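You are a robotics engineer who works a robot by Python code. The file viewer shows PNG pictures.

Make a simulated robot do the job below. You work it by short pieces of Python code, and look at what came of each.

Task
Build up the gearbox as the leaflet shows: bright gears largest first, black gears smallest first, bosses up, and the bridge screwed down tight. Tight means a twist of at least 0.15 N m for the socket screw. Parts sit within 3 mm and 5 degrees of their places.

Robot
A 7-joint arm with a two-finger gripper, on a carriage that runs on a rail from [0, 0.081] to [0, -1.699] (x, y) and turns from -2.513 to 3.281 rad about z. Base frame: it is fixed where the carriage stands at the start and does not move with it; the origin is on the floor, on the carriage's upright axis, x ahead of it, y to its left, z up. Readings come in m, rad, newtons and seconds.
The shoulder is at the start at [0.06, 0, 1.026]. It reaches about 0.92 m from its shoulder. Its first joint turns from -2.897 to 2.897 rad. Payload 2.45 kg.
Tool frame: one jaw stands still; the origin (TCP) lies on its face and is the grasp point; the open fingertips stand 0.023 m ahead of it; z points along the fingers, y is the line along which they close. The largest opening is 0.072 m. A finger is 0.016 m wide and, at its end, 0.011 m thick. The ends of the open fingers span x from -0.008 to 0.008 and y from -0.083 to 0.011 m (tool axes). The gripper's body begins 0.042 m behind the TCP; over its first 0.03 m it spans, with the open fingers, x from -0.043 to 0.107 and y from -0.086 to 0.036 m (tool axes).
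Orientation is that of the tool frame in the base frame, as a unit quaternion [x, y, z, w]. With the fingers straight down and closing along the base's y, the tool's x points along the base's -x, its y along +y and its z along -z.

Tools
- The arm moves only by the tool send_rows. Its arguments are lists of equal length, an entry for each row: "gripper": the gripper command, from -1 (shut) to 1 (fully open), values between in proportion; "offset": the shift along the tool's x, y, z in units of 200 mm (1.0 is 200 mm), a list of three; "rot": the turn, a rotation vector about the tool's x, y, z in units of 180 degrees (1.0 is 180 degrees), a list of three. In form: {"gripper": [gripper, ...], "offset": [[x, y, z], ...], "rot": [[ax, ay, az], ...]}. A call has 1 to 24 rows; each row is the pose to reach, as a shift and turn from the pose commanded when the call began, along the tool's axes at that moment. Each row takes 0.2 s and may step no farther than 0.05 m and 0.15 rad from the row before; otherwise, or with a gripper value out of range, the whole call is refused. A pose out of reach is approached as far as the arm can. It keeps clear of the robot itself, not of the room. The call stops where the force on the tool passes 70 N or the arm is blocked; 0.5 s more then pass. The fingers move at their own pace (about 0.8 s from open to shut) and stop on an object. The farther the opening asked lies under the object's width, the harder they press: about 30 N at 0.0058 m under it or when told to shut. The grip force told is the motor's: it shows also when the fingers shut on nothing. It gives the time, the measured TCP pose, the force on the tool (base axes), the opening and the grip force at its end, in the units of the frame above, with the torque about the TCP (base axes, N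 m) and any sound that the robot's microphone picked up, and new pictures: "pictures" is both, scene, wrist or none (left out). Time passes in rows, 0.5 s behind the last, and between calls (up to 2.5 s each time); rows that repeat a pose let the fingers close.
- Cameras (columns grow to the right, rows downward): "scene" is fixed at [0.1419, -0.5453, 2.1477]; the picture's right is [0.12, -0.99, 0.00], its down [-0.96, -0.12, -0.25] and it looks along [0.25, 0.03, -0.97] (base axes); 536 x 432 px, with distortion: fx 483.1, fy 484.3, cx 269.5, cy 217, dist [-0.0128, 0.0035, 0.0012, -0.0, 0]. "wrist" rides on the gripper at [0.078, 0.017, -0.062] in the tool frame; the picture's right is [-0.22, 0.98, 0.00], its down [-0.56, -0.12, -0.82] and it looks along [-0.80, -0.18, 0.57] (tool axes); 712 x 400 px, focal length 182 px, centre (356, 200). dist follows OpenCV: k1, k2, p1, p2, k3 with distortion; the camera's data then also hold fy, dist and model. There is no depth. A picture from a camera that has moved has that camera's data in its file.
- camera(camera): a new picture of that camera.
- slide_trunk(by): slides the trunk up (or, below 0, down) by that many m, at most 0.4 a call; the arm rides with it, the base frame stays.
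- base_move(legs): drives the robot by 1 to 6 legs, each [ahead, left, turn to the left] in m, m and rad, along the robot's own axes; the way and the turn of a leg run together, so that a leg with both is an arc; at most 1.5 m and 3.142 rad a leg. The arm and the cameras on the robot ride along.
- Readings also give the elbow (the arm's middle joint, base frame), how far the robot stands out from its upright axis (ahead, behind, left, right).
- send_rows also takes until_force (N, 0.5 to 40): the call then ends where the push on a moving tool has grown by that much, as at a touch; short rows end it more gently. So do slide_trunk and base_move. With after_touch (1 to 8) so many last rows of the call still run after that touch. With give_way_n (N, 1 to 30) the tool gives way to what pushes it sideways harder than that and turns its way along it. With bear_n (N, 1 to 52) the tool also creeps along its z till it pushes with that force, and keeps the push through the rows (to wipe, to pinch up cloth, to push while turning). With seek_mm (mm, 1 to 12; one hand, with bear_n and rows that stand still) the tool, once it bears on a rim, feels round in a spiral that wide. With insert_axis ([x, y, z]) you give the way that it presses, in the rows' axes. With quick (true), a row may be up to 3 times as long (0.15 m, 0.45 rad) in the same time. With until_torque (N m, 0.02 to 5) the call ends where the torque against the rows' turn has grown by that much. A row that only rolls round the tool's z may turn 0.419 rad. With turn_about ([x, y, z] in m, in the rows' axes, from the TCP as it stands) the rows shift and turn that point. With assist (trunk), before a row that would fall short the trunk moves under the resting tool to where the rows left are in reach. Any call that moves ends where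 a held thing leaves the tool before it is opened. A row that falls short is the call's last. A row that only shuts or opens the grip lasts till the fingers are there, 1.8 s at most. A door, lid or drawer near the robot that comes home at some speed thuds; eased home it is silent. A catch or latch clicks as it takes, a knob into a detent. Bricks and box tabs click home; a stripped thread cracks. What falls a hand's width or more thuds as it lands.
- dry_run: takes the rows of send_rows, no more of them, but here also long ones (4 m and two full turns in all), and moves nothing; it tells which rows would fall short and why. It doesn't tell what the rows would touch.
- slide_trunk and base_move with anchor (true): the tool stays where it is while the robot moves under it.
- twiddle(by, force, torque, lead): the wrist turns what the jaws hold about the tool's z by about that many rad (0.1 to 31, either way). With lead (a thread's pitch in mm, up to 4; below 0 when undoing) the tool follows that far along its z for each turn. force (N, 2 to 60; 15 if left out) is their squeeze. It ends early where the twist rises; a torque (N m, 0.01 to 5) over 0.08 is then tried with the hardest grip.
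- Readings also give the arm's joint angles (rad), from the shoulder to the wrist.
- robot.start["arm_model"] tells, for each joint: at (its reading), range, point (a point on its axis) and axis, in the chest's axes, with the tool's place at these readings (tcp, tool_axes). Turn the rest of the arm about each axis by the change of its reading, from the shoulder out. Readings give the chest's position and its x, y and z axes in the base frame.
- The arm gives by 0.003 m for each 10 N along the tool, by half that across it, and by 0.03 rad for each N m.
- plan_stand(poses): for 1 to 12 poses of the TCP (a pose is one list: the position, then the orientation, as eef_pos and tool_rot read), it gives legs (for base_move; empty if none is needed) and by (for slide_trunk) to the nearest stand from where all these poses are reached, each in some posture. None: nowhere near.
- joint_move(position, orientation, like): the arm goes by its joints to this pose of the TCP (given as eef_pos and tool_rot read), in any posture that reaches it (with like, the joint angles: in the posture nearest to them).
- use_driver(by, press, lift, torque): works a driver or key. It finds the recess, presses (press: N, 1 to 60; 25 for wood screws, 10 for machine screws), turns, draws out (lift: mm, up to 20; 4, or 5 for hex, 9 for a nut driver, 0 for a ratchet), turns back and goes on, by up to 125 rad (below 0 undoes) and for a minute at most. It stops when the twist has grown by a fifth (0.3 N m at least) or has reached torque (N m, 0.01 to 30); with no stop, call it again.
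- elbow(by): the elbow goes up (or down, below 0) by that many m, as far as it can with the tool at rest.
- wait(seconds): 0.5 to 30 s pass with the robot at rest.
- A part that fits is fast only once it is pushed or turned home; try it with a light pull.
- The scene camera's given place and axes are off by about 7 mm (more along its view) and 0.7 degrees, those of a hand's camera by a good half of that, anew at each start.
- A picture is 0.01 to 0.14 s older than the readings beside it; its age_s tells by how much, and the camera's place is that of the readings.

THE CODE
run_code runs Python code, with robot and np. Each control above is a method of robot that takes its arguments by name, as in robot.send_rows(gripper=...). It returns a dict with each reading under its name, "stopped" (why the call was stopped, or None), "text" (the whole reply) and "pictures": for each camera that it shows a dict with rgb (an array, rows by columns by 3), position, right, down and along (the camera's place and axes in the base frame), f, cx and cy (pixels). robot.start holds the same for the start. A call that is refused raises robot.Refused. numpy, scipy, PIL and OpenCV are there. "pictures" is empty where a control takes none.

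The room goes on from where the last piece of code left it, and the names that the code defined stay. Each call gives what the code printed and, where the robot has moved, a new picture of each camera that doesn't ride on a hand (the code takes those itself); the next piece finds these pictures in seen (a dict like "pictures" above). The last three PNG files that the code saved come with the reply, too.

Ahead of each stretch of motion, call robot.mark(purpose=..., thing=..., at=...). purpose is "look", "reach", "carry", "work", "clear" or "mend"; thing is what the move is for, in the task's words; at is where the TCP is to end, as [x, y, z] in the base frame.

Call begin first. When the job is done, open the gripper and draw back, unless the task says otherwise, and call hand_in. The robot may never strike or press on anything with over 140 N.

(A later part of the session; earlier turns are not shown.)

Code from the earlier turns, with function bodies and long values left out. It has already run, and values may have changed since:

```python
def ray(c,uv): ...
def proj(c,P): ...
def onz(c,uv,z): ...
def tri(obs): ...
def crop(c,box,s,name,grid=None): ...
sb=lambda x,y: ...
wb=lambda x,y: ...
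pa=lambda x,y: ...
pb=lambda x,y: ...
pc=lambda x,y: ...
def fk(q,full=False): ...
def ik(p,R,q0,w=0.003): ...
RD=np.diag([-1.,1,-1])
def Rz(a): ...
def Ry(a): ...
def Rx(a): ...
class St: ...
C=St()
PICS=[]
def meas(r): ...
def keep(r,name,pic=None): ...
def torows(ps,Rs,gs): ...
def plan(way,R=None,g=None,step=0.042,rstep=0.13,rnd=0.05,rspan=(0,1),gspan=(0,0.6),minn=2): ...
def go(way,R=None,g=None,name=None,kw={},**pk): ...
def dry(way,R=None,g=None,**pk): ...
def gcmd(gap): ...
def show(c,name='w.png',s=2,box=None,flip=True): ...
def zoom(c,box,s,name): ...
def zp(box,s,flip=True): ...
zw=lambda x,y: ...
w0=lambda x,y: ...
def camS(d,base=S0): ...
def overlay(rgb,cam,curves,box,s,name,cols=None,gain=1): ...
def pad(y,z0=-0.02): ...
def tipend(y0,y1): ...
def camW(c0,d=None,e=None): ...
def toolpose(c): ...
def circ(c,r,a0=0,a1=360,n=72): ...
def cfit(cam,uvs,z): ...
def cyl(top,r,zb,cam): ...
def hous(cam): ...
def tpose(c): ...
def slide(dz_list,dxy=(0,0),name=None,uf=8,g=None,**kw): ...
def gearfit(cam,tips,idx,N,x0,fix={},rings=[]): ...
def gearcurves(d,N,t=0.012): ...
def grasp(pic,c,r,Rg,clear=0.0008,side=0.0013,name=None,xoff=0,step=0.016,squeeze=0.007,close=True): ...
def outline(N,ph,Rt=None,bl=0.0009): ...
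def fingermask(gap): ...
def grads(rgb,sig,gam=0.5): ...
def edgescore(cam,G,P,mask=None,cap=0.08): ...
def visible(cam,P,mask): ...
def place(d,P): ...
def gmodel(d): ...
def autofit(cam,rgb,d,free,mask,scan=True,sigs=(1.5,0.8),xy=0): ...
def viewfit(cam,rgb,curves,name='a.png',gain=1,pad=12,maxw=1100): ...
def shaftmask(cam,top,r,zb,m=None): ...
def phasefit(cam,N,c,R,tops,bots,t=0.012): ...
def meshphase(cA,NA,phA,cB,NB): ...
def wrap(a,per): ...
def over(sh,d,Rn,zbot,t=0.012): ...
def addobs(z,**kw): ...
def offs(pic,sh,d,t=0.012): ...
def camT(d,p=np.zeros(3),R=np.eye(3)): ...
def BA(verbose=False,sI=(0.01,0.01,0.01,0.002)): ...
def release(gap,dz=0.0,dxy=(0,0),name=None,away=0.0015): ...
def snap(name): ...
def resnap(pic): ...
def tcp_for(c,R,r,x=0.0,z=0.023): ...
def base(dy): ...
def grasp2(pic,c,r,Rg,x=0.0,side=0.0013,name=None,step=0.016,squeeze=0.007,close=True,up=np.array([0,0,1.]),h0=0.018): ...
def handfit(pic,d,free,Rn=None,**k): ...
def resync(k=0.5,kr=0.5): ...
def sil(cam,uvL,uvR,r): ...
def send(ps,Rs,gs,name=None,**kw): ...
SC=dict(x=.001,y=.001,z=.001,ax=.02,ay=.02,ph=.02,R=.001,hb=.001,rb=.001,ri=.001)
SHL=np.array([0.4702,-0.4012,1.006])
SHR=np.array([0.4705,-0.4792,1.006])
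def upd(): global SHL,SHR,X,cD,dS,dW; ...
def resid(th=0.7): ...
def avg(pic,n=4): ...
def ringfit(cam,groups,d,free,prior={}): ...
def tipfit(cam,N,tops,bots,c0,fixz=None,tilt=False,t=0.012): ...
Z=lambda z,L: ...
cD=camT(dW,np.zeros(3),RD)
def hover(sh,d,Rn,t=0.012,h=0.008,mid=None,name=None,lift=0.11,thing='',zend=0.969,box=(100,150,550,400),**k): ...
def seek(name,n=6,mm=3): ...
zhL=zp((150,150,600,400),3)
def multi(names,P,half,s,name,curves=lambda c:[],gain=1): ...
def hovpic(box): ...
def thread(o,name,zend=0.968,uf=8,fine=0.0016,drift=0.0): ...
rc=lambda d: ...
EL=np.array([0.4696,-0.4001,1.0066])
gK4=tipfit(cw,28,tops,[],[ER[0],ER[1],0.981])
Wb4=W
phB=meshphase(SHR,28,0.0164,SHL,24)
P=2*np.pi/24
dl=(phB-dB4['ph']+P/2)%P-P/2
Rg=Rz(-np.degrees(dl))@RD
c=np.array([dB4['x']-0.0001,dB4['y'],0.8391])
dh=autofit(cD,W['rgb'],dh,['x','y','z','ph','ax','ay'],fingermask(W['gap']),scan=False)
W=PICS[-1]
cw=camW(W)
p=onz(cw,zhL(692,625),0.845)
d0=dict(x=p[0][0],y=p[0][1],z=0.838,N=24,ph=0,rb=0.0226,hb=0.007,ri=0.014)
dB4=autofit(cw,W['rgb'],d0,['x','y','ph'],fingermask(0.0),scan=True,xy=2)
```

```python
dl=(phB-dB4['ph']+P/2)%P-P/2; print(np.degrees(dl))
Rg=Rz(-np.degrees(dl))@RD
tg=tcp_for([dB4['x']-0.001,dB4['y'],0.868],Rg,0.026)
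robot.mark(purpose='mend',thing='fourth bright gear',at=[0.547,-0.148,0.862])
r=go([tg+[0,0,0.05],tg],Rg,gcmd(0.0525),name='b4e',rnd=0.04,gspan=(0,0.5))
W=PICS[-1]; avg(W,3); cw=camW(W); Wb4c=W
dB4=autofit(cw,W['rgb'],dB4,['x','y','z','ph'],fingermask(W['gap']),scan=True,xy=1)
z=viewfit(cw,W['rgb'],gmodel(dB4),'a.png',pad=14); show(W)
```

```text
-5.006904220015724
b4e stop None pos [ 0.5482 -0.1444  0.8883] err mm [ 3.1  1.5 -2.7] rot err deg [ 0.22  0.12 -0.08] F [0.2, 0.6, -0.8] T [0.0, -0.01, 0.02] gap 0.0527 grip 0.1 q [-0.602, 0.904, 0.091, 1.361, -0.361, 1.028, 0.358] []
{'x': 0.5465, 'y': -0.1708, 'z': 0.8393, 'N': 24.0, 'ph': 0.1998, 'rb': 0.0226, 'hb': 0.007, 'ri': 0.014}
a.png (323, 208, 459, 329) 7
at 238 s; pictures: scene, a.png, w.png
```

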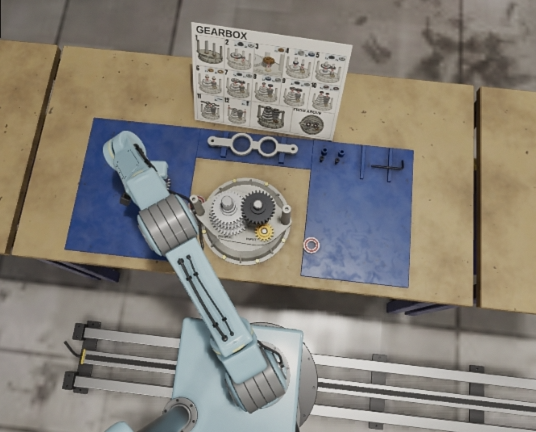

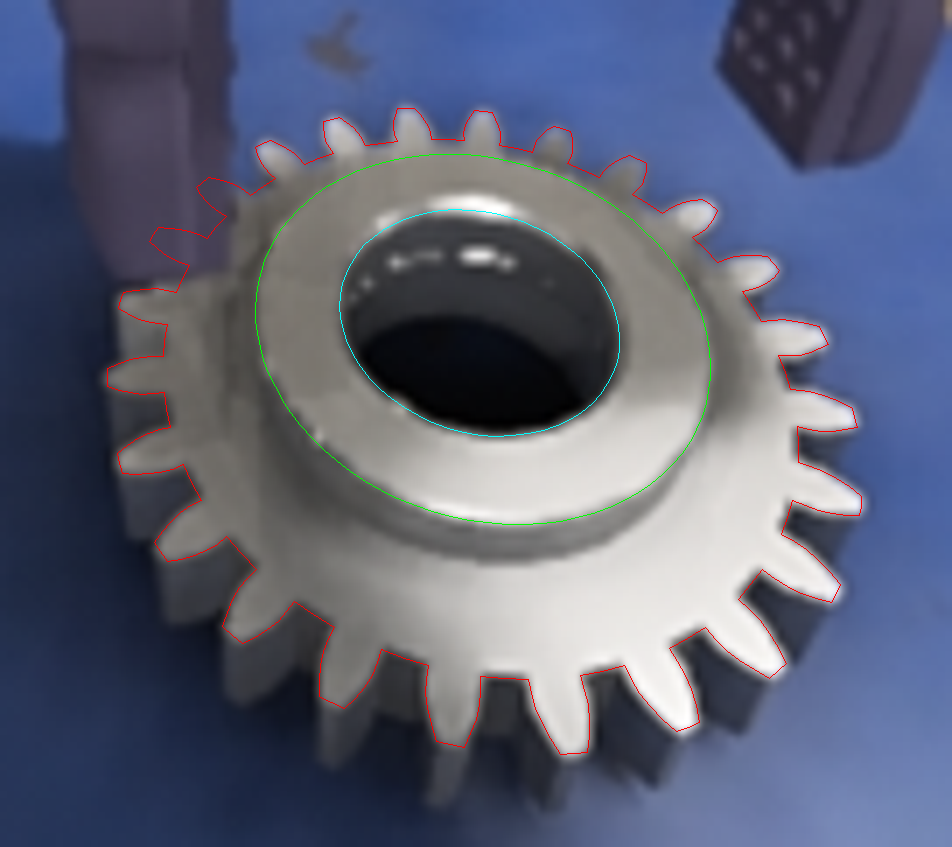

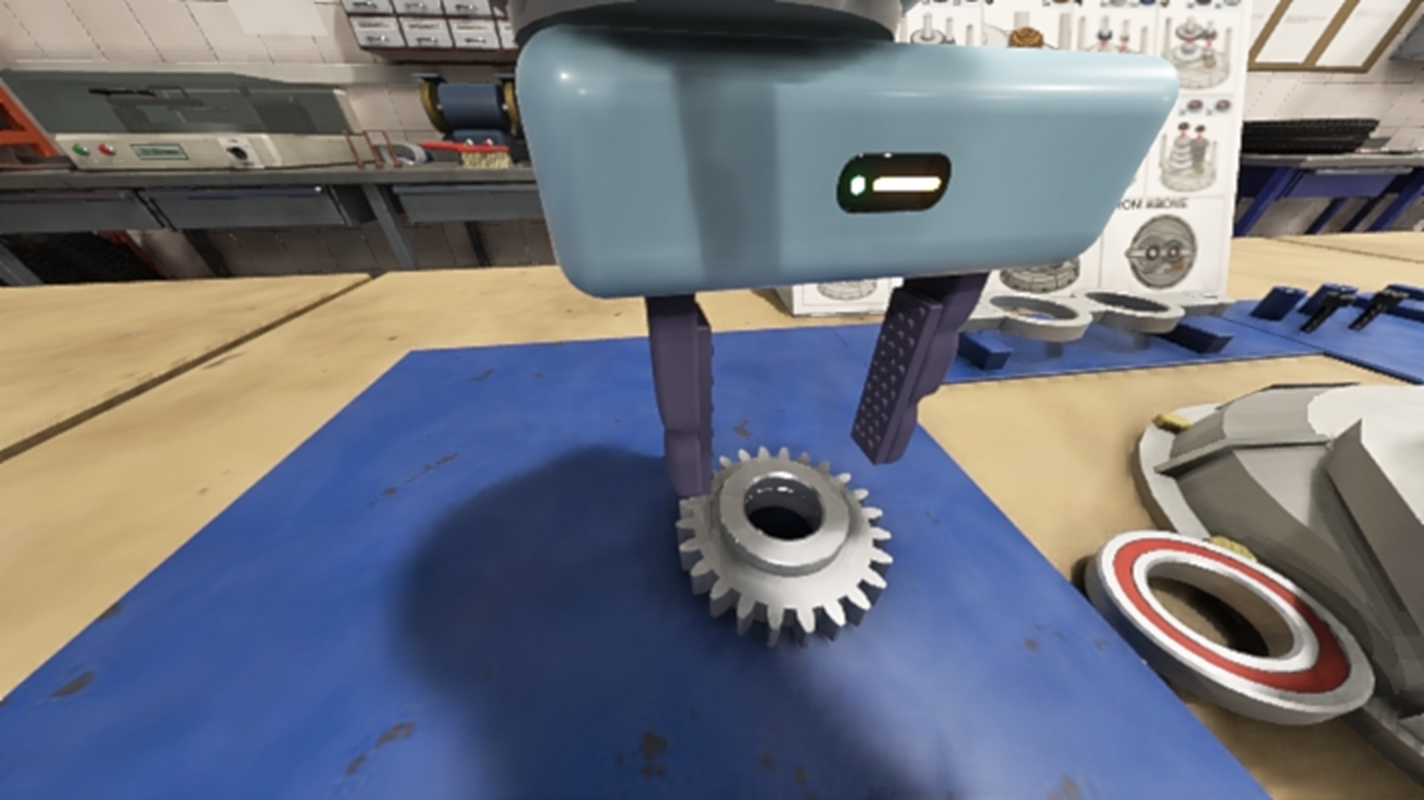

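```python
tg=tcp_for([0.5476,-0.1705,0.838],Rg,0.0252); print(tg,C.p)
ps=[tg+[0,0,h] for h in (0.018,0.009,0.004,0.002,0.0005,-0.001,-0.0025)]
r=send(ps,[Rg]*len(ps),[gcmd(0.052)]*len(ps),'b4f',until_force=2.5)
W=PICS[-1]; avg(W,2)
d0=dict(x=0,y=-0.025,z=-0.024,N=24,ph=phB%P,rb=0.0226,hb=0.007,ri=0.014,ax=0,ay=0)
dh=autofit(cD,W['rgb'],d0,['x','y','z','ph'],fingermask(W['gap']),scan=True,xy=1)
z=viewfit(cD,W['rgb'],gmodel(dh),'a.png',pad=12)
```

```text
[ 0.5454 -0.1454  0.861 ] [ 0.5451 -0.1459  0.891 ]
b4f stop stopped in row 6: the force on the tool changed by as much as was asked; the commanded pose now lies on the row's line, as far along as the tool got pos [ 0.5467 -0.1444  0.86  ] err mm [1.3 1.  1.5] rot err deg [ 0.11  0.12 -0.08] F [0.5, 0.2, 0.6] T [-0.03, -0.02, 0.01] gap 0.0515 grip 0.1 q [-0.606, 0.944, 0.089, 1.37, -0.349, 0.969, 0.38] ["stopped in row 6: the force on the tool changed by as much as was asked; the commanded pose now lies on the row's line, as far along as the tool got"]
{'x': -0.0021, 'y': -0.026, 'z': -0.0228, 'N': 24.0, 'ph': 0.1146, 'rb': 0.0226, 'hb': 0.007, 'ri': 0.014, 'ax': 0.0, 'ay': 0.0}
a.png (323, 186, 470, 301) 7
at 240 s; pictures: scene, a.png
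```

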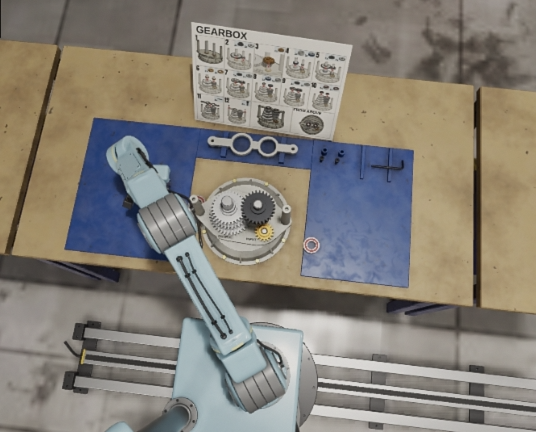

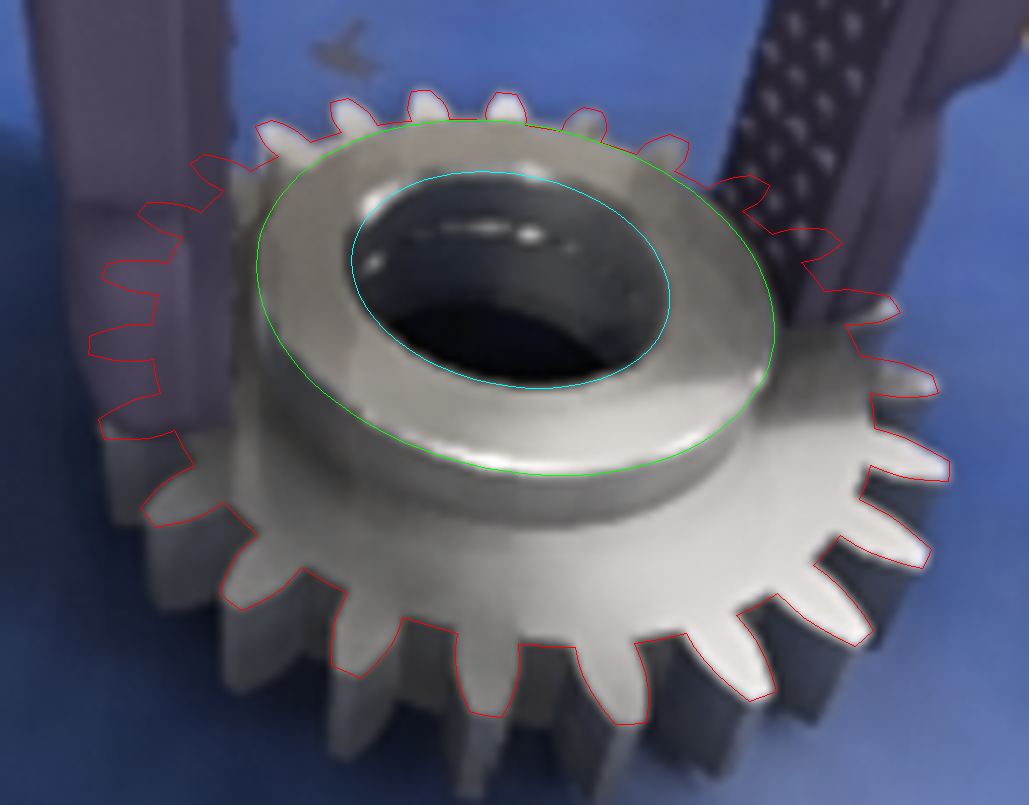

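```python
Rzz=Rg@RD.T
t1=C.p+Rzz@np.array([-0.0019,-0.0022,0.0004])
r=send([t1,t1,t1],[Rg]*3,[gcmd(0.048),-1,-1],'b4g')
W=PICS[-1]; avg(W,2)
d0.update(y=-0.0223,z=-0.0233)
dh=autofit(cD,W['rgb'],d0,['x','y','z','ph','ax','ay'],fingermask(W['gap']),scan=True)
robot.mark(purpose='carry',thing='fourth bright gear',at=[0.4696,-0.378,1.004])
r=go([C.p+[0,0,0.022]],Rg,-1,name='b4h',step=0.012)
W=PICS[-1]; avg(W,2)
dh=autofit(cD,W['rgb'],dh,['x','y','z','ph','ax','ay'],fingermask(W['gap']),scan=False)
z=viewfit(cD,W['rgb'],gmodel(dh),'a.png',pad=12)
```

```text
b4g stop None pos [ 0.545  -0.1473  0.8606] err mm [1.3 0.5 0.2] rot err deg [ 0.11  0.12 -0.19] F [-0.5, -1.1, 2.1] T [-0.07, 0.08, -0.03] gap 0.0448 grip 29.8 q [-0.604, 0.937, 0.087, 1.386, -0.349, 0.96, 0.384] ['mean force: [0.11, -0.31, 0.14]']
{'x': -0.0009, 'y': -0.0222, 'z': -0.0233, 'N': 24.0, 'ph': 0.1012, 'rb': 0.0226, 'hb': 0.007, 'ri': 0.014, 'ax': 0.0018, 'ay': -0.0083}
b4h stop None pos [ 0.5443 -0.1475  0.8819] err mm [ 0.6  0.3 -0.5] rot err deg [ 0.22  0.12 -0.08] F [0.5, 0.0, -4.7] T [0.05, -0.01, -0.01] gap 0.0448 grip 30.0 q [-0.604, 0.904, 0.089, 1.382, -0.354, 1.002, 0.367] []
{'x': -0.0008, 'y': -0.0223, 'z': -0.0234, 'N': 24.0, 'ph': 0.1006, 'rb': 0.0226, 'hb': 0.007, 'ri': 0.014, 'ax': -0.001, 'ay': -0.0089}
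a.png (317, 186, 462, 301) 7
at 242 s; pictures: scene, a.png
```

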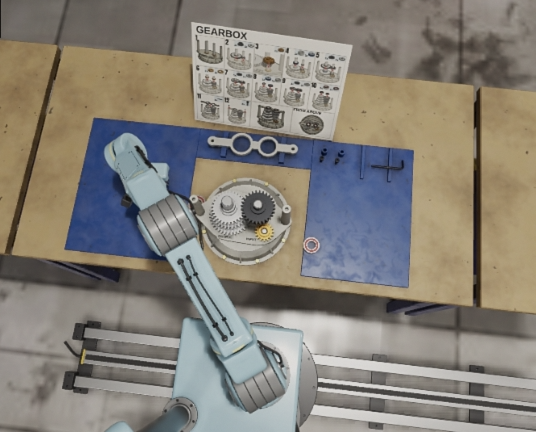

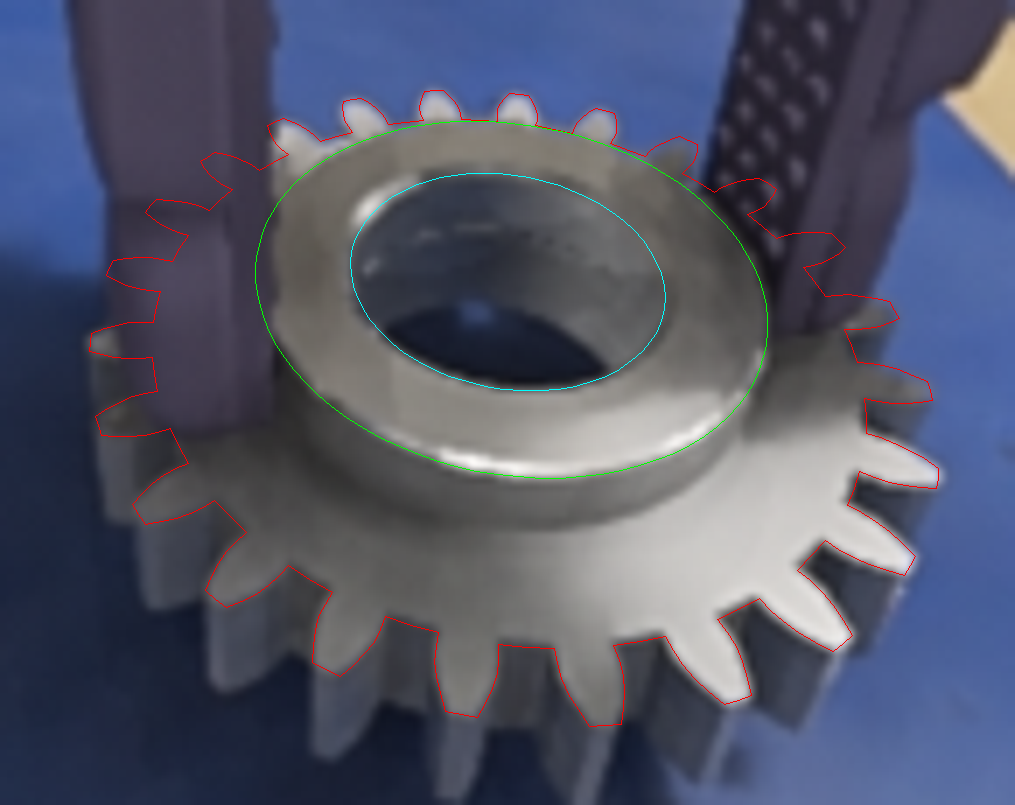

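```python
Rn=Rz(np.degrees(phB%P-dh['ph']))@RD
W=hover(EL,dh,Rn,t=0.012,h=0.009,name='b4i',lift=0.165,mid=[0.51,-0.26,1.068],thing='fourth bright gear',zend=1.004,box=(150,150,600,400),step=0.032)
if C.last['stopped'] is None:
    dh=autofit(cD,W['rgb'],dh,['x','y','z','ph','ax','ay'],fingermask(W['gap']),scan=False)
    cw=camW(W)
    overlay(W['rgb'],cw,gmodel(gK4),(400,200,540,320),7,'b.png',gain=2.0)
```

```text
b4i stop None pos [ 0.4721 -0.3775  1.0502] err mm [ 2.   0.3 -0.8] rot err deg [ 0.23 -0.11 -0.07] F [0.3, -0.7, -3.4] T [0.07, 0.0, -0.02] gap 0.0448 grip 30.1 q [-0.312, 0.298, 0.026, 1.934, -0.291, 1.061, 0.049] []
{'x': -0.0013, 'y': -0.0221, 'z': -0.0232, 'N': 24.0, 'ph': 0.105, 'rb': 0.0226, 'hb': 0.007, 'ri': 0.014, 'ax': 0.0116, 'ay': 0.0018}
at 245 s; pictures: scene, a.png, b.png
```

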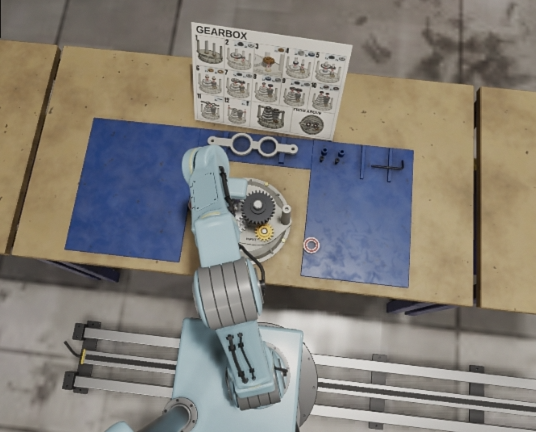

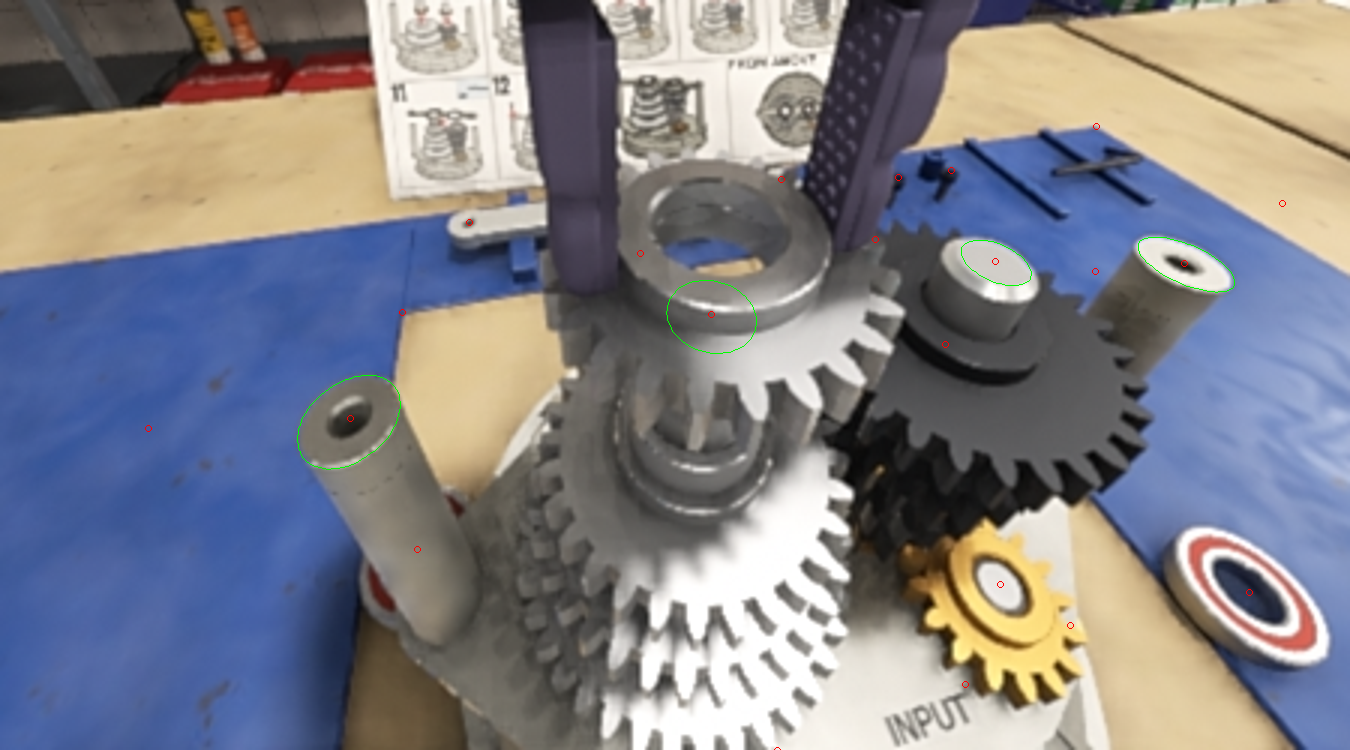

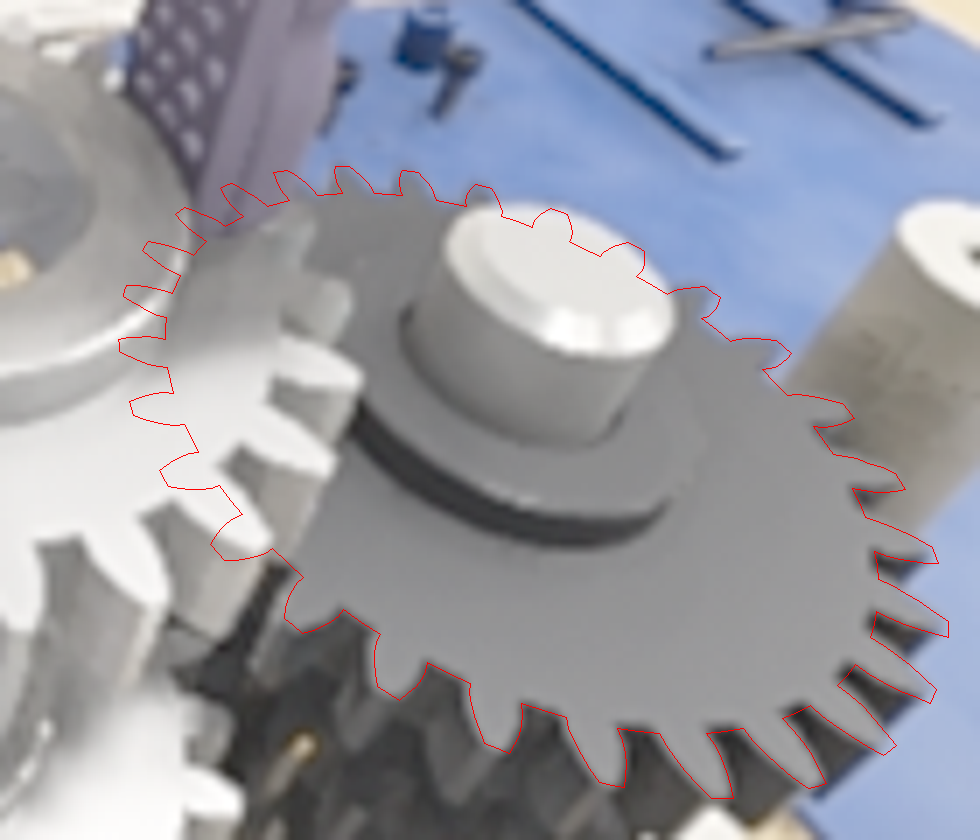

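```python
addobs(zhL,postL=(349,418),postR=(1182,264),shR=(994,262),pin=(1000,586),redR=(1247,593),brL=(468,221),matL_in=(402,311))
upd(); dh.update(x=-0.001,y=-0.0222,z=-0.0233); o=offs(W,EL,dh); print(C.p,tpose(W)[0])
```

```text
scene [-0.0009 -0.0053  0.0126  0.0035  0.0032 -0.0113] -0.00017062993420088939 wrist [ 0.0013 -0.0008 -0.001  -0.0047  0.001  -0.0095 -0.0003  0.0009 -0.0018 -0.0001  0.001 ] [0.0005 0.0004 0.0006 0.0012 0.0019 0.001  0.0018 0.0028 0.0036 0.0004] rms 0.7406541412385075 cost 152.87925286493459
{'shR': array([ 0.47  , -0.4792,  1.0064]), 'shL': array([ 0.4689, -0.4004,  1.0067]), 'postL': array([ 0.4695, -0.3147,  0.9907]), 'postR': array([ 0.4698, -0.5516,  0.9903])} [ 0.4694 -0.4008  1.0066] [ 0.4695 -0.4788  1.0066]
part underside [ 0.4705 -0.3999  1.0155] shaft [ 0.4696 -0.4001  1.0066] shift mm [-0.9 -0.2 -8.9] e [-0.0001 -0.0002 -0.     -0.0016  0.0005  0.0003]
[ 0.4701 -0.3778  1.051 ] [ 0.4711 -0.3777  1.0508]
at 245 s; pictures: none, as the robot has not moved
```

```python
r=thread(np.array([-0.0007,0.0,-0.0085]),'b4j',zend=1.000,uf=9)
W=PICS[-1]; show(W)
```

```text
b4j stop stopped in row 12: the force on the tool changed by as much as was asked; the commanded pose now lies on the row's line, as far along as the tool got pos [ 0.4697 -0.3776  1.0053] err mm [0.3 0.2 5.3] rot err deg [ 0.12 -0.11 -0.07] F [-1.0, -0.5, -3.0] T [0.02, 0.01, -0.01] gap 0.0448 grip 29.1 q [-0.316, 0.361, 0.026, 2.002, -0.251, 0.904, 0.103] ["stopped in row 12: the force on the tool changed by as much as was asked; the commanded pose now lies on the row's line, as far along as the tool got"]
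at 249 s; pictures: scene, w.png
```

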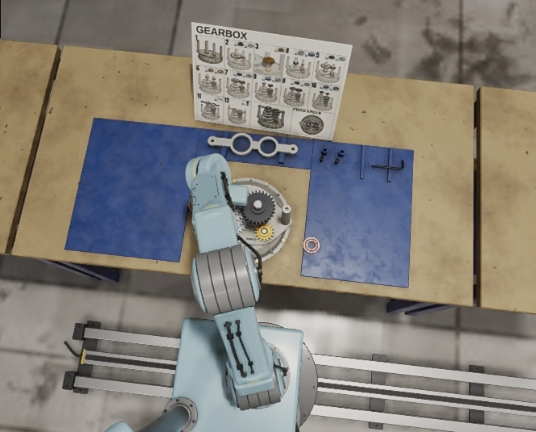

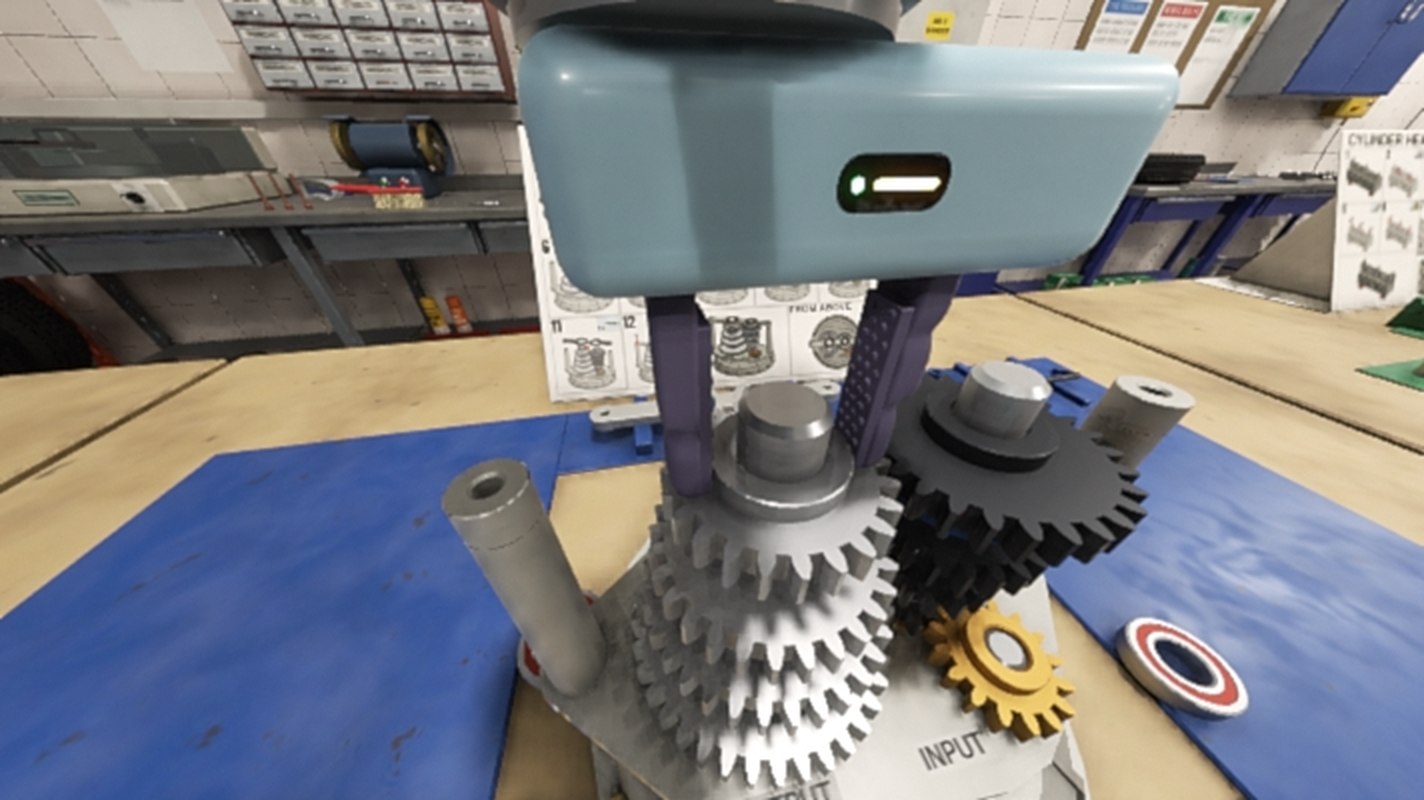

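```python
robot.mark(purpose='clear',thing='fourth bright gear',at=[0.469,-0.375,1.06])
r=release(0.054,name='b4k',away=0.003)
W=PICS[-1]; avg(W,3); cw=camW(W)
d0=dict(x=EL[0],y=EL[1],z=0.981,N=24,ph=0.114,rb=0.0226,hb=0.007)
gB4=autofit(cw,W['rgb'],d0,['x','y','z','ph'],fingermask(W['gap']),scan=False)
overlay(W['rgb'],cw,gmodel(gB4)+gmodel(gK4),(310,160,590,320),4,'a.png',gain=1.6)
zoom(Wb4c,(520,230,712,390),6,'b.png')
zoom(Wb4,(540,260,712,400),6,'c.png')
```

```text
b4k stop None pos [ 0.4704 -0.3728  1.0062] err mm [1.  2.  0.9] rot err deg [0.11 0.   0.04] F [0.9, -0.2, -0.4] T [0.04, -0.01, -0.03] gap 0.0538 grip 0.0 q [-0.323, 0.367, 0.028, 1.997, -0.253, 0.908, 0.11] []
[]
{'x': 0.4688, 'y': -0.3998, 'z': 0.9821, 'N': 24.0, 'ph': 0.1062, 'rb': 0.0226, 'hb': 0.007}
at 249 s; pictures: scene, a.png, b.png, c.png
```

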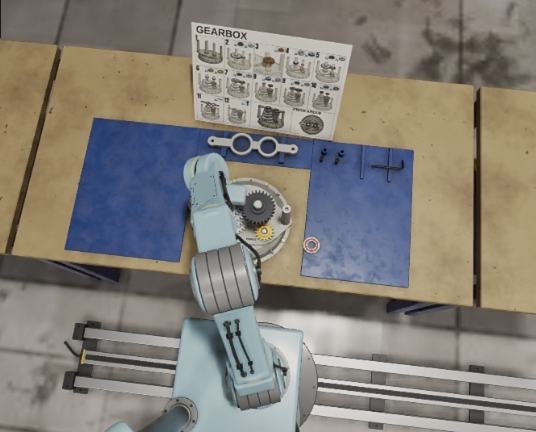

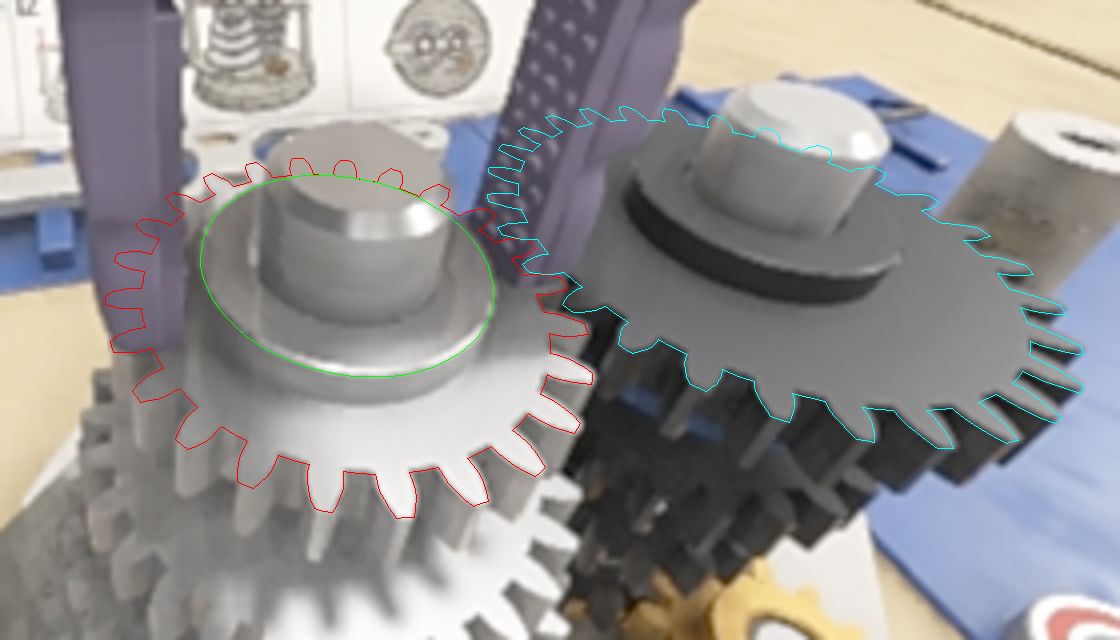

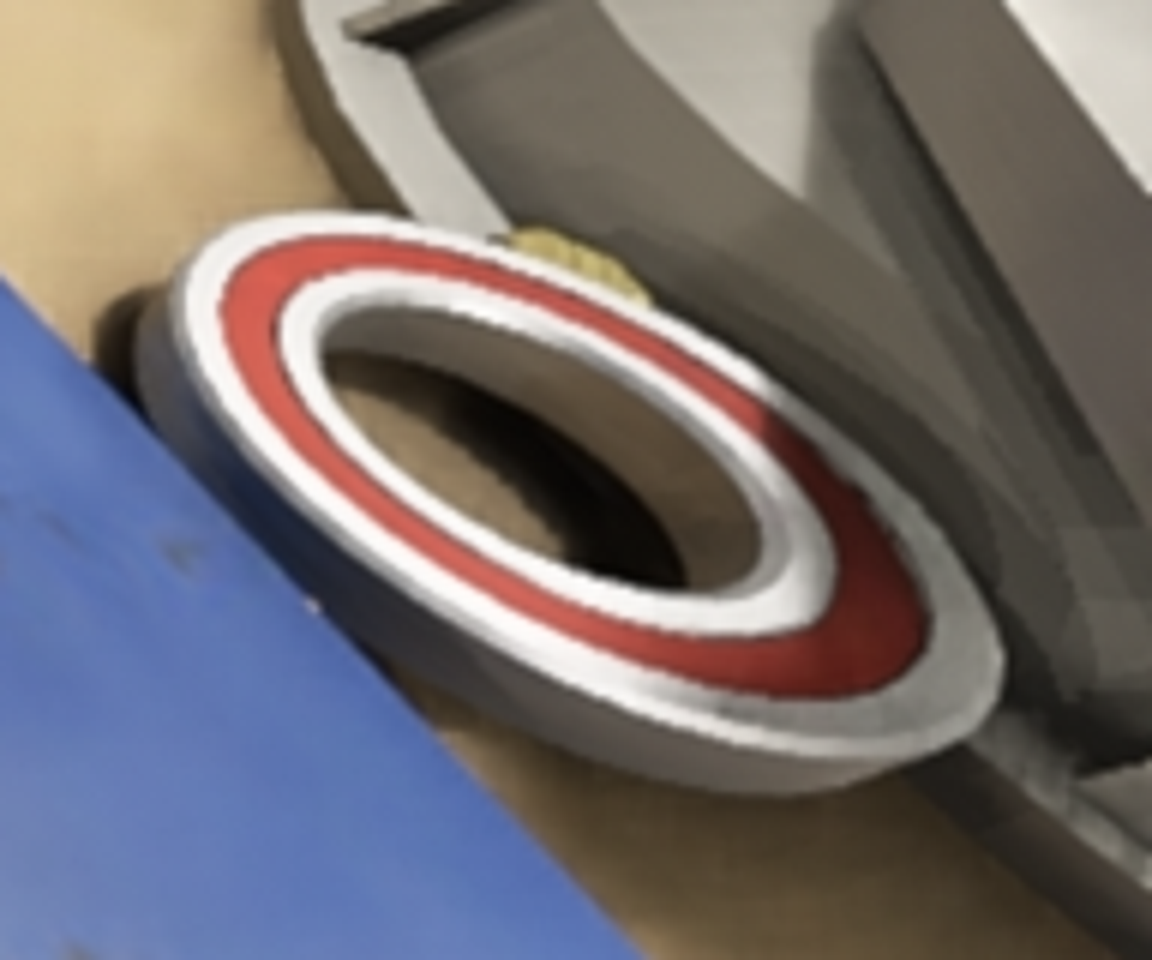

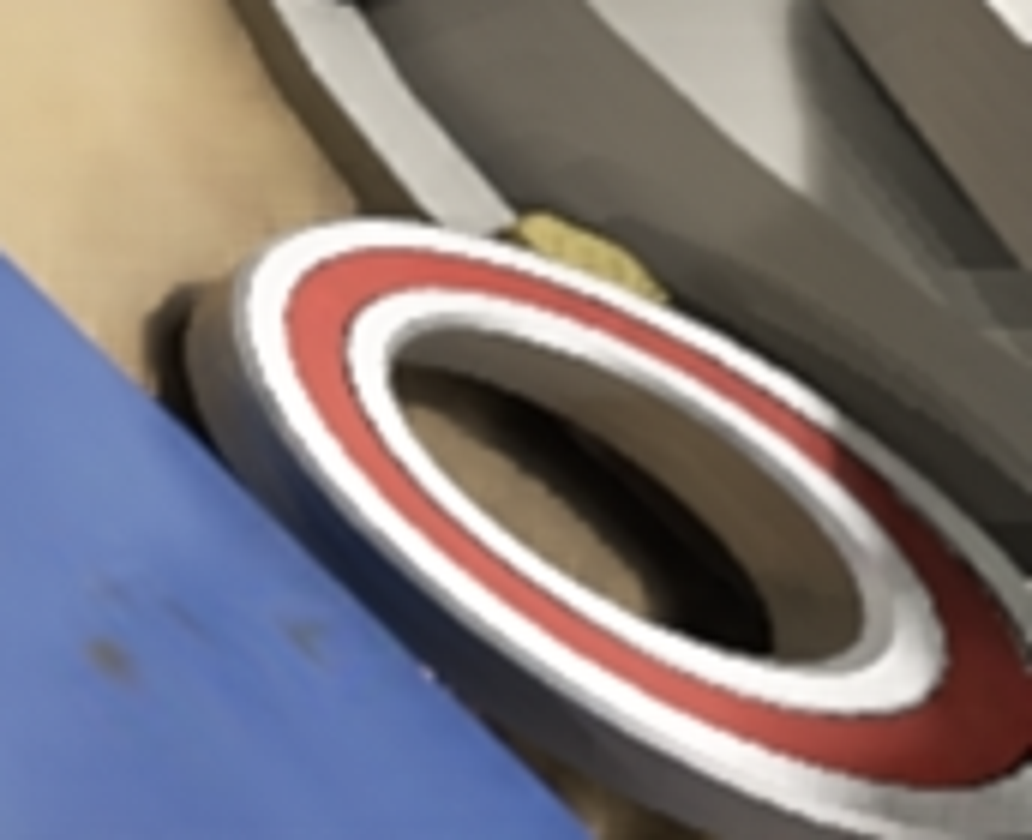

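```python
zb=zp((520,230,712,390),6); zc=zp((540,260,712,400),6)
redo=Z(zb,[(220,310),(250,255),(340,236),(450,250),(570,293),(700,363),(800,440),(880,525),(928,620),(900,680),(800,700),(680,675),(560,630),(440,563),(330,478),(255,390)])
redi=Z(zb,[(277,330),(300,285),(370,267),(470,281),(580,322),(700,395),(790,475),(835,560),(815,620),(730,638),(620,615),(510,570),(400,495),(315,410)])
out=Z(zb,[(175,300),(205,240),(310,210),(420,220),(560,265),(760,370),(900,480),(990,620),(1003,680),(950,745),(820,762),(650,715),(480,635),(320,520),(220,410)])
bot=Z(zb,[(135,350),(150,420),(470,725),(600,765),(770,797),(860,785)])
cw=camW(Wb4c)
SC.update(ro=.001,rr=.001)
d0=dict(x=0.5005,y=-0.2946,z=0.836,ax=-0.1,ay=0,h=-0.010,ri=0.014,r=0.025,ro=0.0215,rr=0.0175)
dRL=ringfit(cw,[('ro',0,redo),('rr',0,redi),('r',0,out),('r','h',bot)],d0,['x','y','z','ax','ay','h','r','ro','rr'],prior=dict(r=(0.0245,0.0003)))
cur=lambda d:rc(d)+[place(d,circ([0,0,0],d['ro'])),place(d,circ([0,0,0],d['rr']))]
overlay(Wb4c['rgb'],cw,cur(dRL),(520,230,712,390),6,'a.png')
overlay(Wb4['rgb'],camW(Wb4),cur(dRL),(540,260,712,400),6,'b.png')
Wd=[p for p in PICS if p.get('name')=='b4c'][0]
viewfit(camW(Wd),Wd['rgb'],cur(dRL),'c.png',pad=30)
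```

```text
{'x': 0.4993, 'y': -0.2857, 'z': 0.8429, 'ax': -0.1386, 'ay': 0.0086, 'h': -0.0106, 'ri': 0.014, 'r': 0.0245, 'ro': 0.0208, 'rr': 0.0168} sd [0.0004 0.0019 0.0014 0.0057 0.0057 0.0003 0.0003 0.0003 0.0002] rms px 0.63
c.png (442, 327, 567, 400) 8
at 249 s; pictures: a.png, b.png, c.png
```

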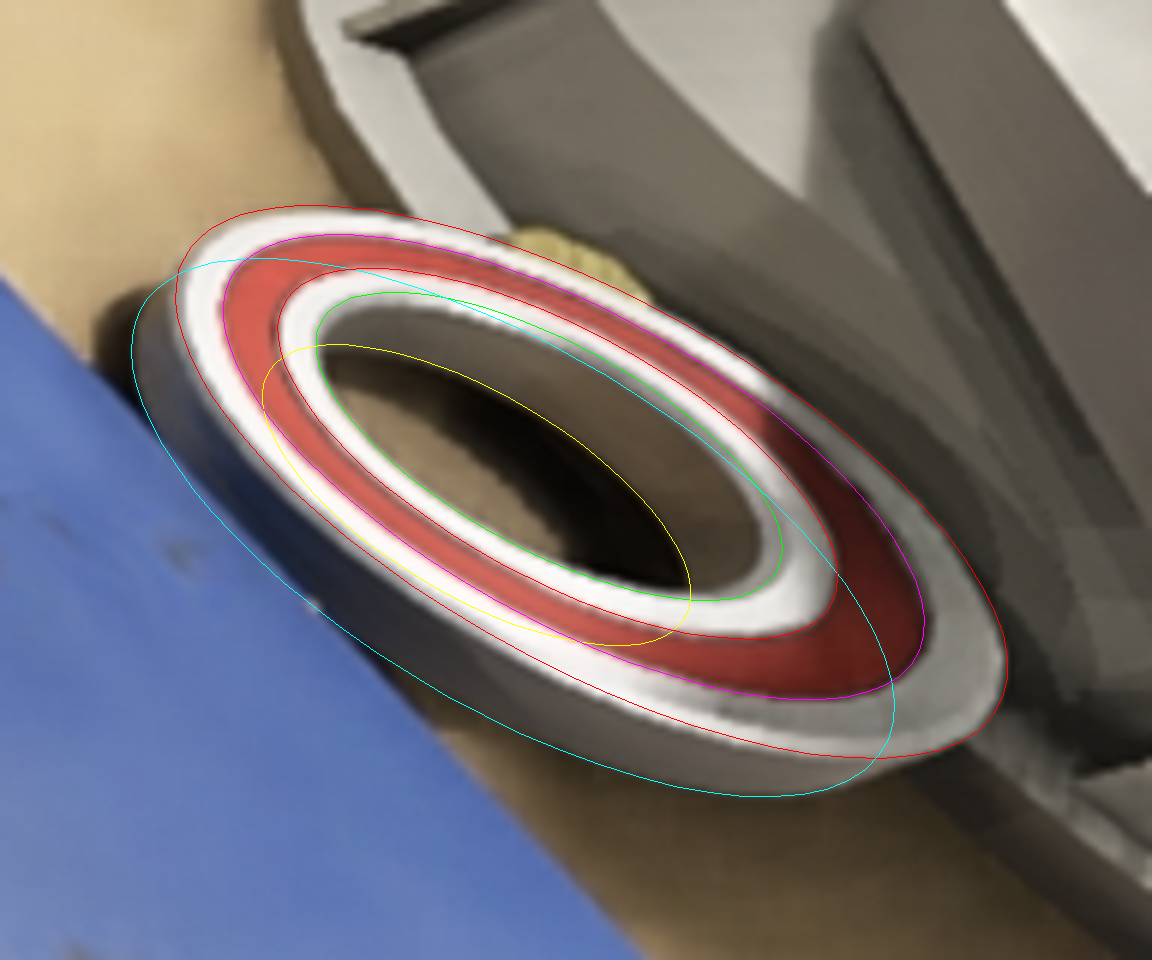

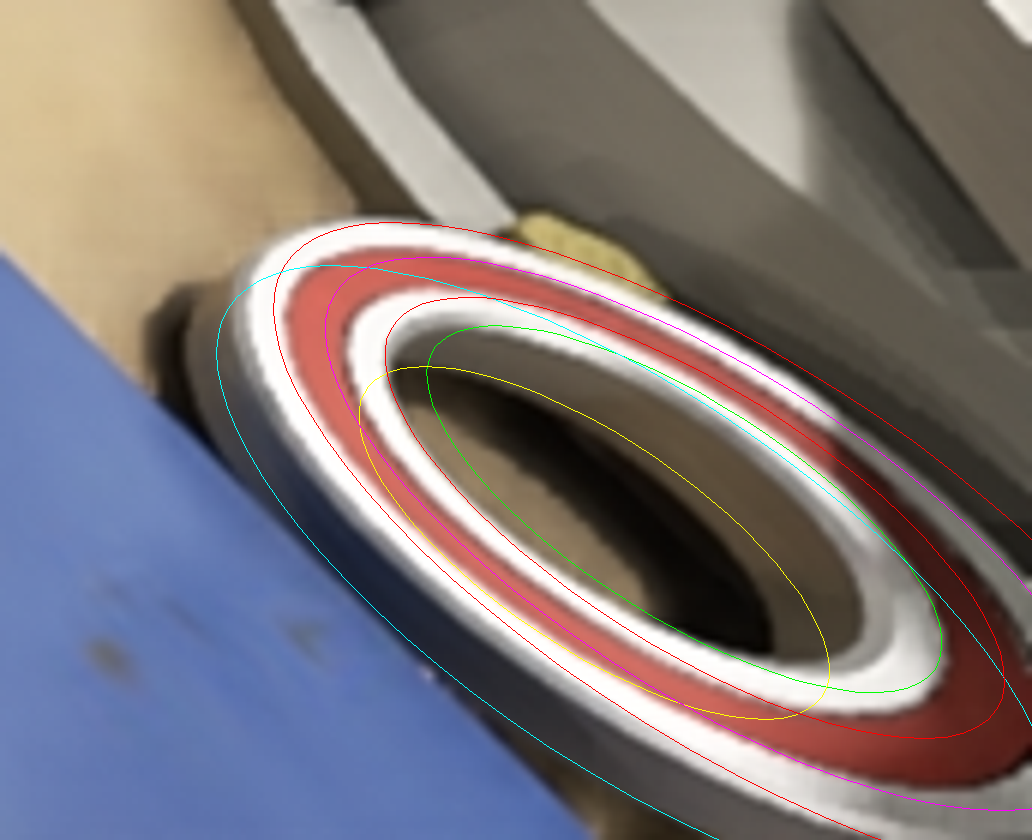

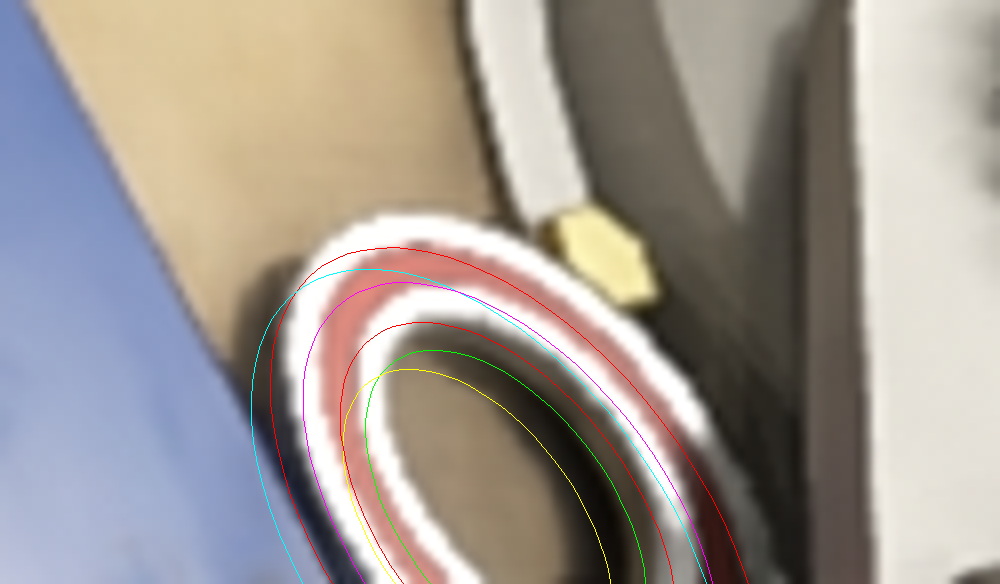

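```python
byname=lambda n:[p for p in PICS if p.get('name')==n][-1]
Wa=byname('b3a'); zoom(Wa,(470,130,640,230),7,'a.png')
zoom(Wd,(450,270,712,400),5,'b.png')
Wk=byname('b4i'); zoom(Wk,(230,260,370,400),7,'c.png')
print([p.get('name') for p in PICS])
```

```text
['start', 'k1a', 'k1b', 'k1c', 'k1d', 'k1e', 'k1f', 'k1g', 'k1h', 'b1a', 'b1b', 'b1c', 'b1d', 'b1e', 'p1', 'p2', 'p3', 'p4', 'p5', 'p6', 'p7', 'p8', 'p9', 'p10', 'bl1', 'bl2', 'bl3', 'bl4', 'bl5', 'sr1', 'sr2', 'sr3', 'sr4', 'sr5', 'sr6', 'sr7', 'sr8', 'sr9', 'sr10', 'k2a', 'k2b', 'k2c', 'k2d', 'k2e', 'k2f', 'k2g', 'b2a', 'b2b', 'b2c', 'b2d', 'b2e', 'wl1', 'wl2', 'wl3', 'wl4', 'wl5', 'wl6', 'wr1', 'wr2', 'wr3', 'wr4', 'wr5', 'wr6', 'k3a', 'k3b', 'k3c', 'k3d', 'k3e', 'b3a', 'b3b', 'b3c', 'b3d', 'b3e', 's2a', 's2b', 's2c', 's2d', 's2e', 'c2a', 'c2b', 'c2c', 'c2d', 'c2e', 'k4a', 'k4b', 'k4c', 'k4d', 'k4e', 'b4a', 'b4b', 'b4c', 'b4e', 'b4f', 'b4g', 'b4h', 'b4i', 'b4j', 'b4k']
at 249 s; pictures: a.png, b.png, c.png
```

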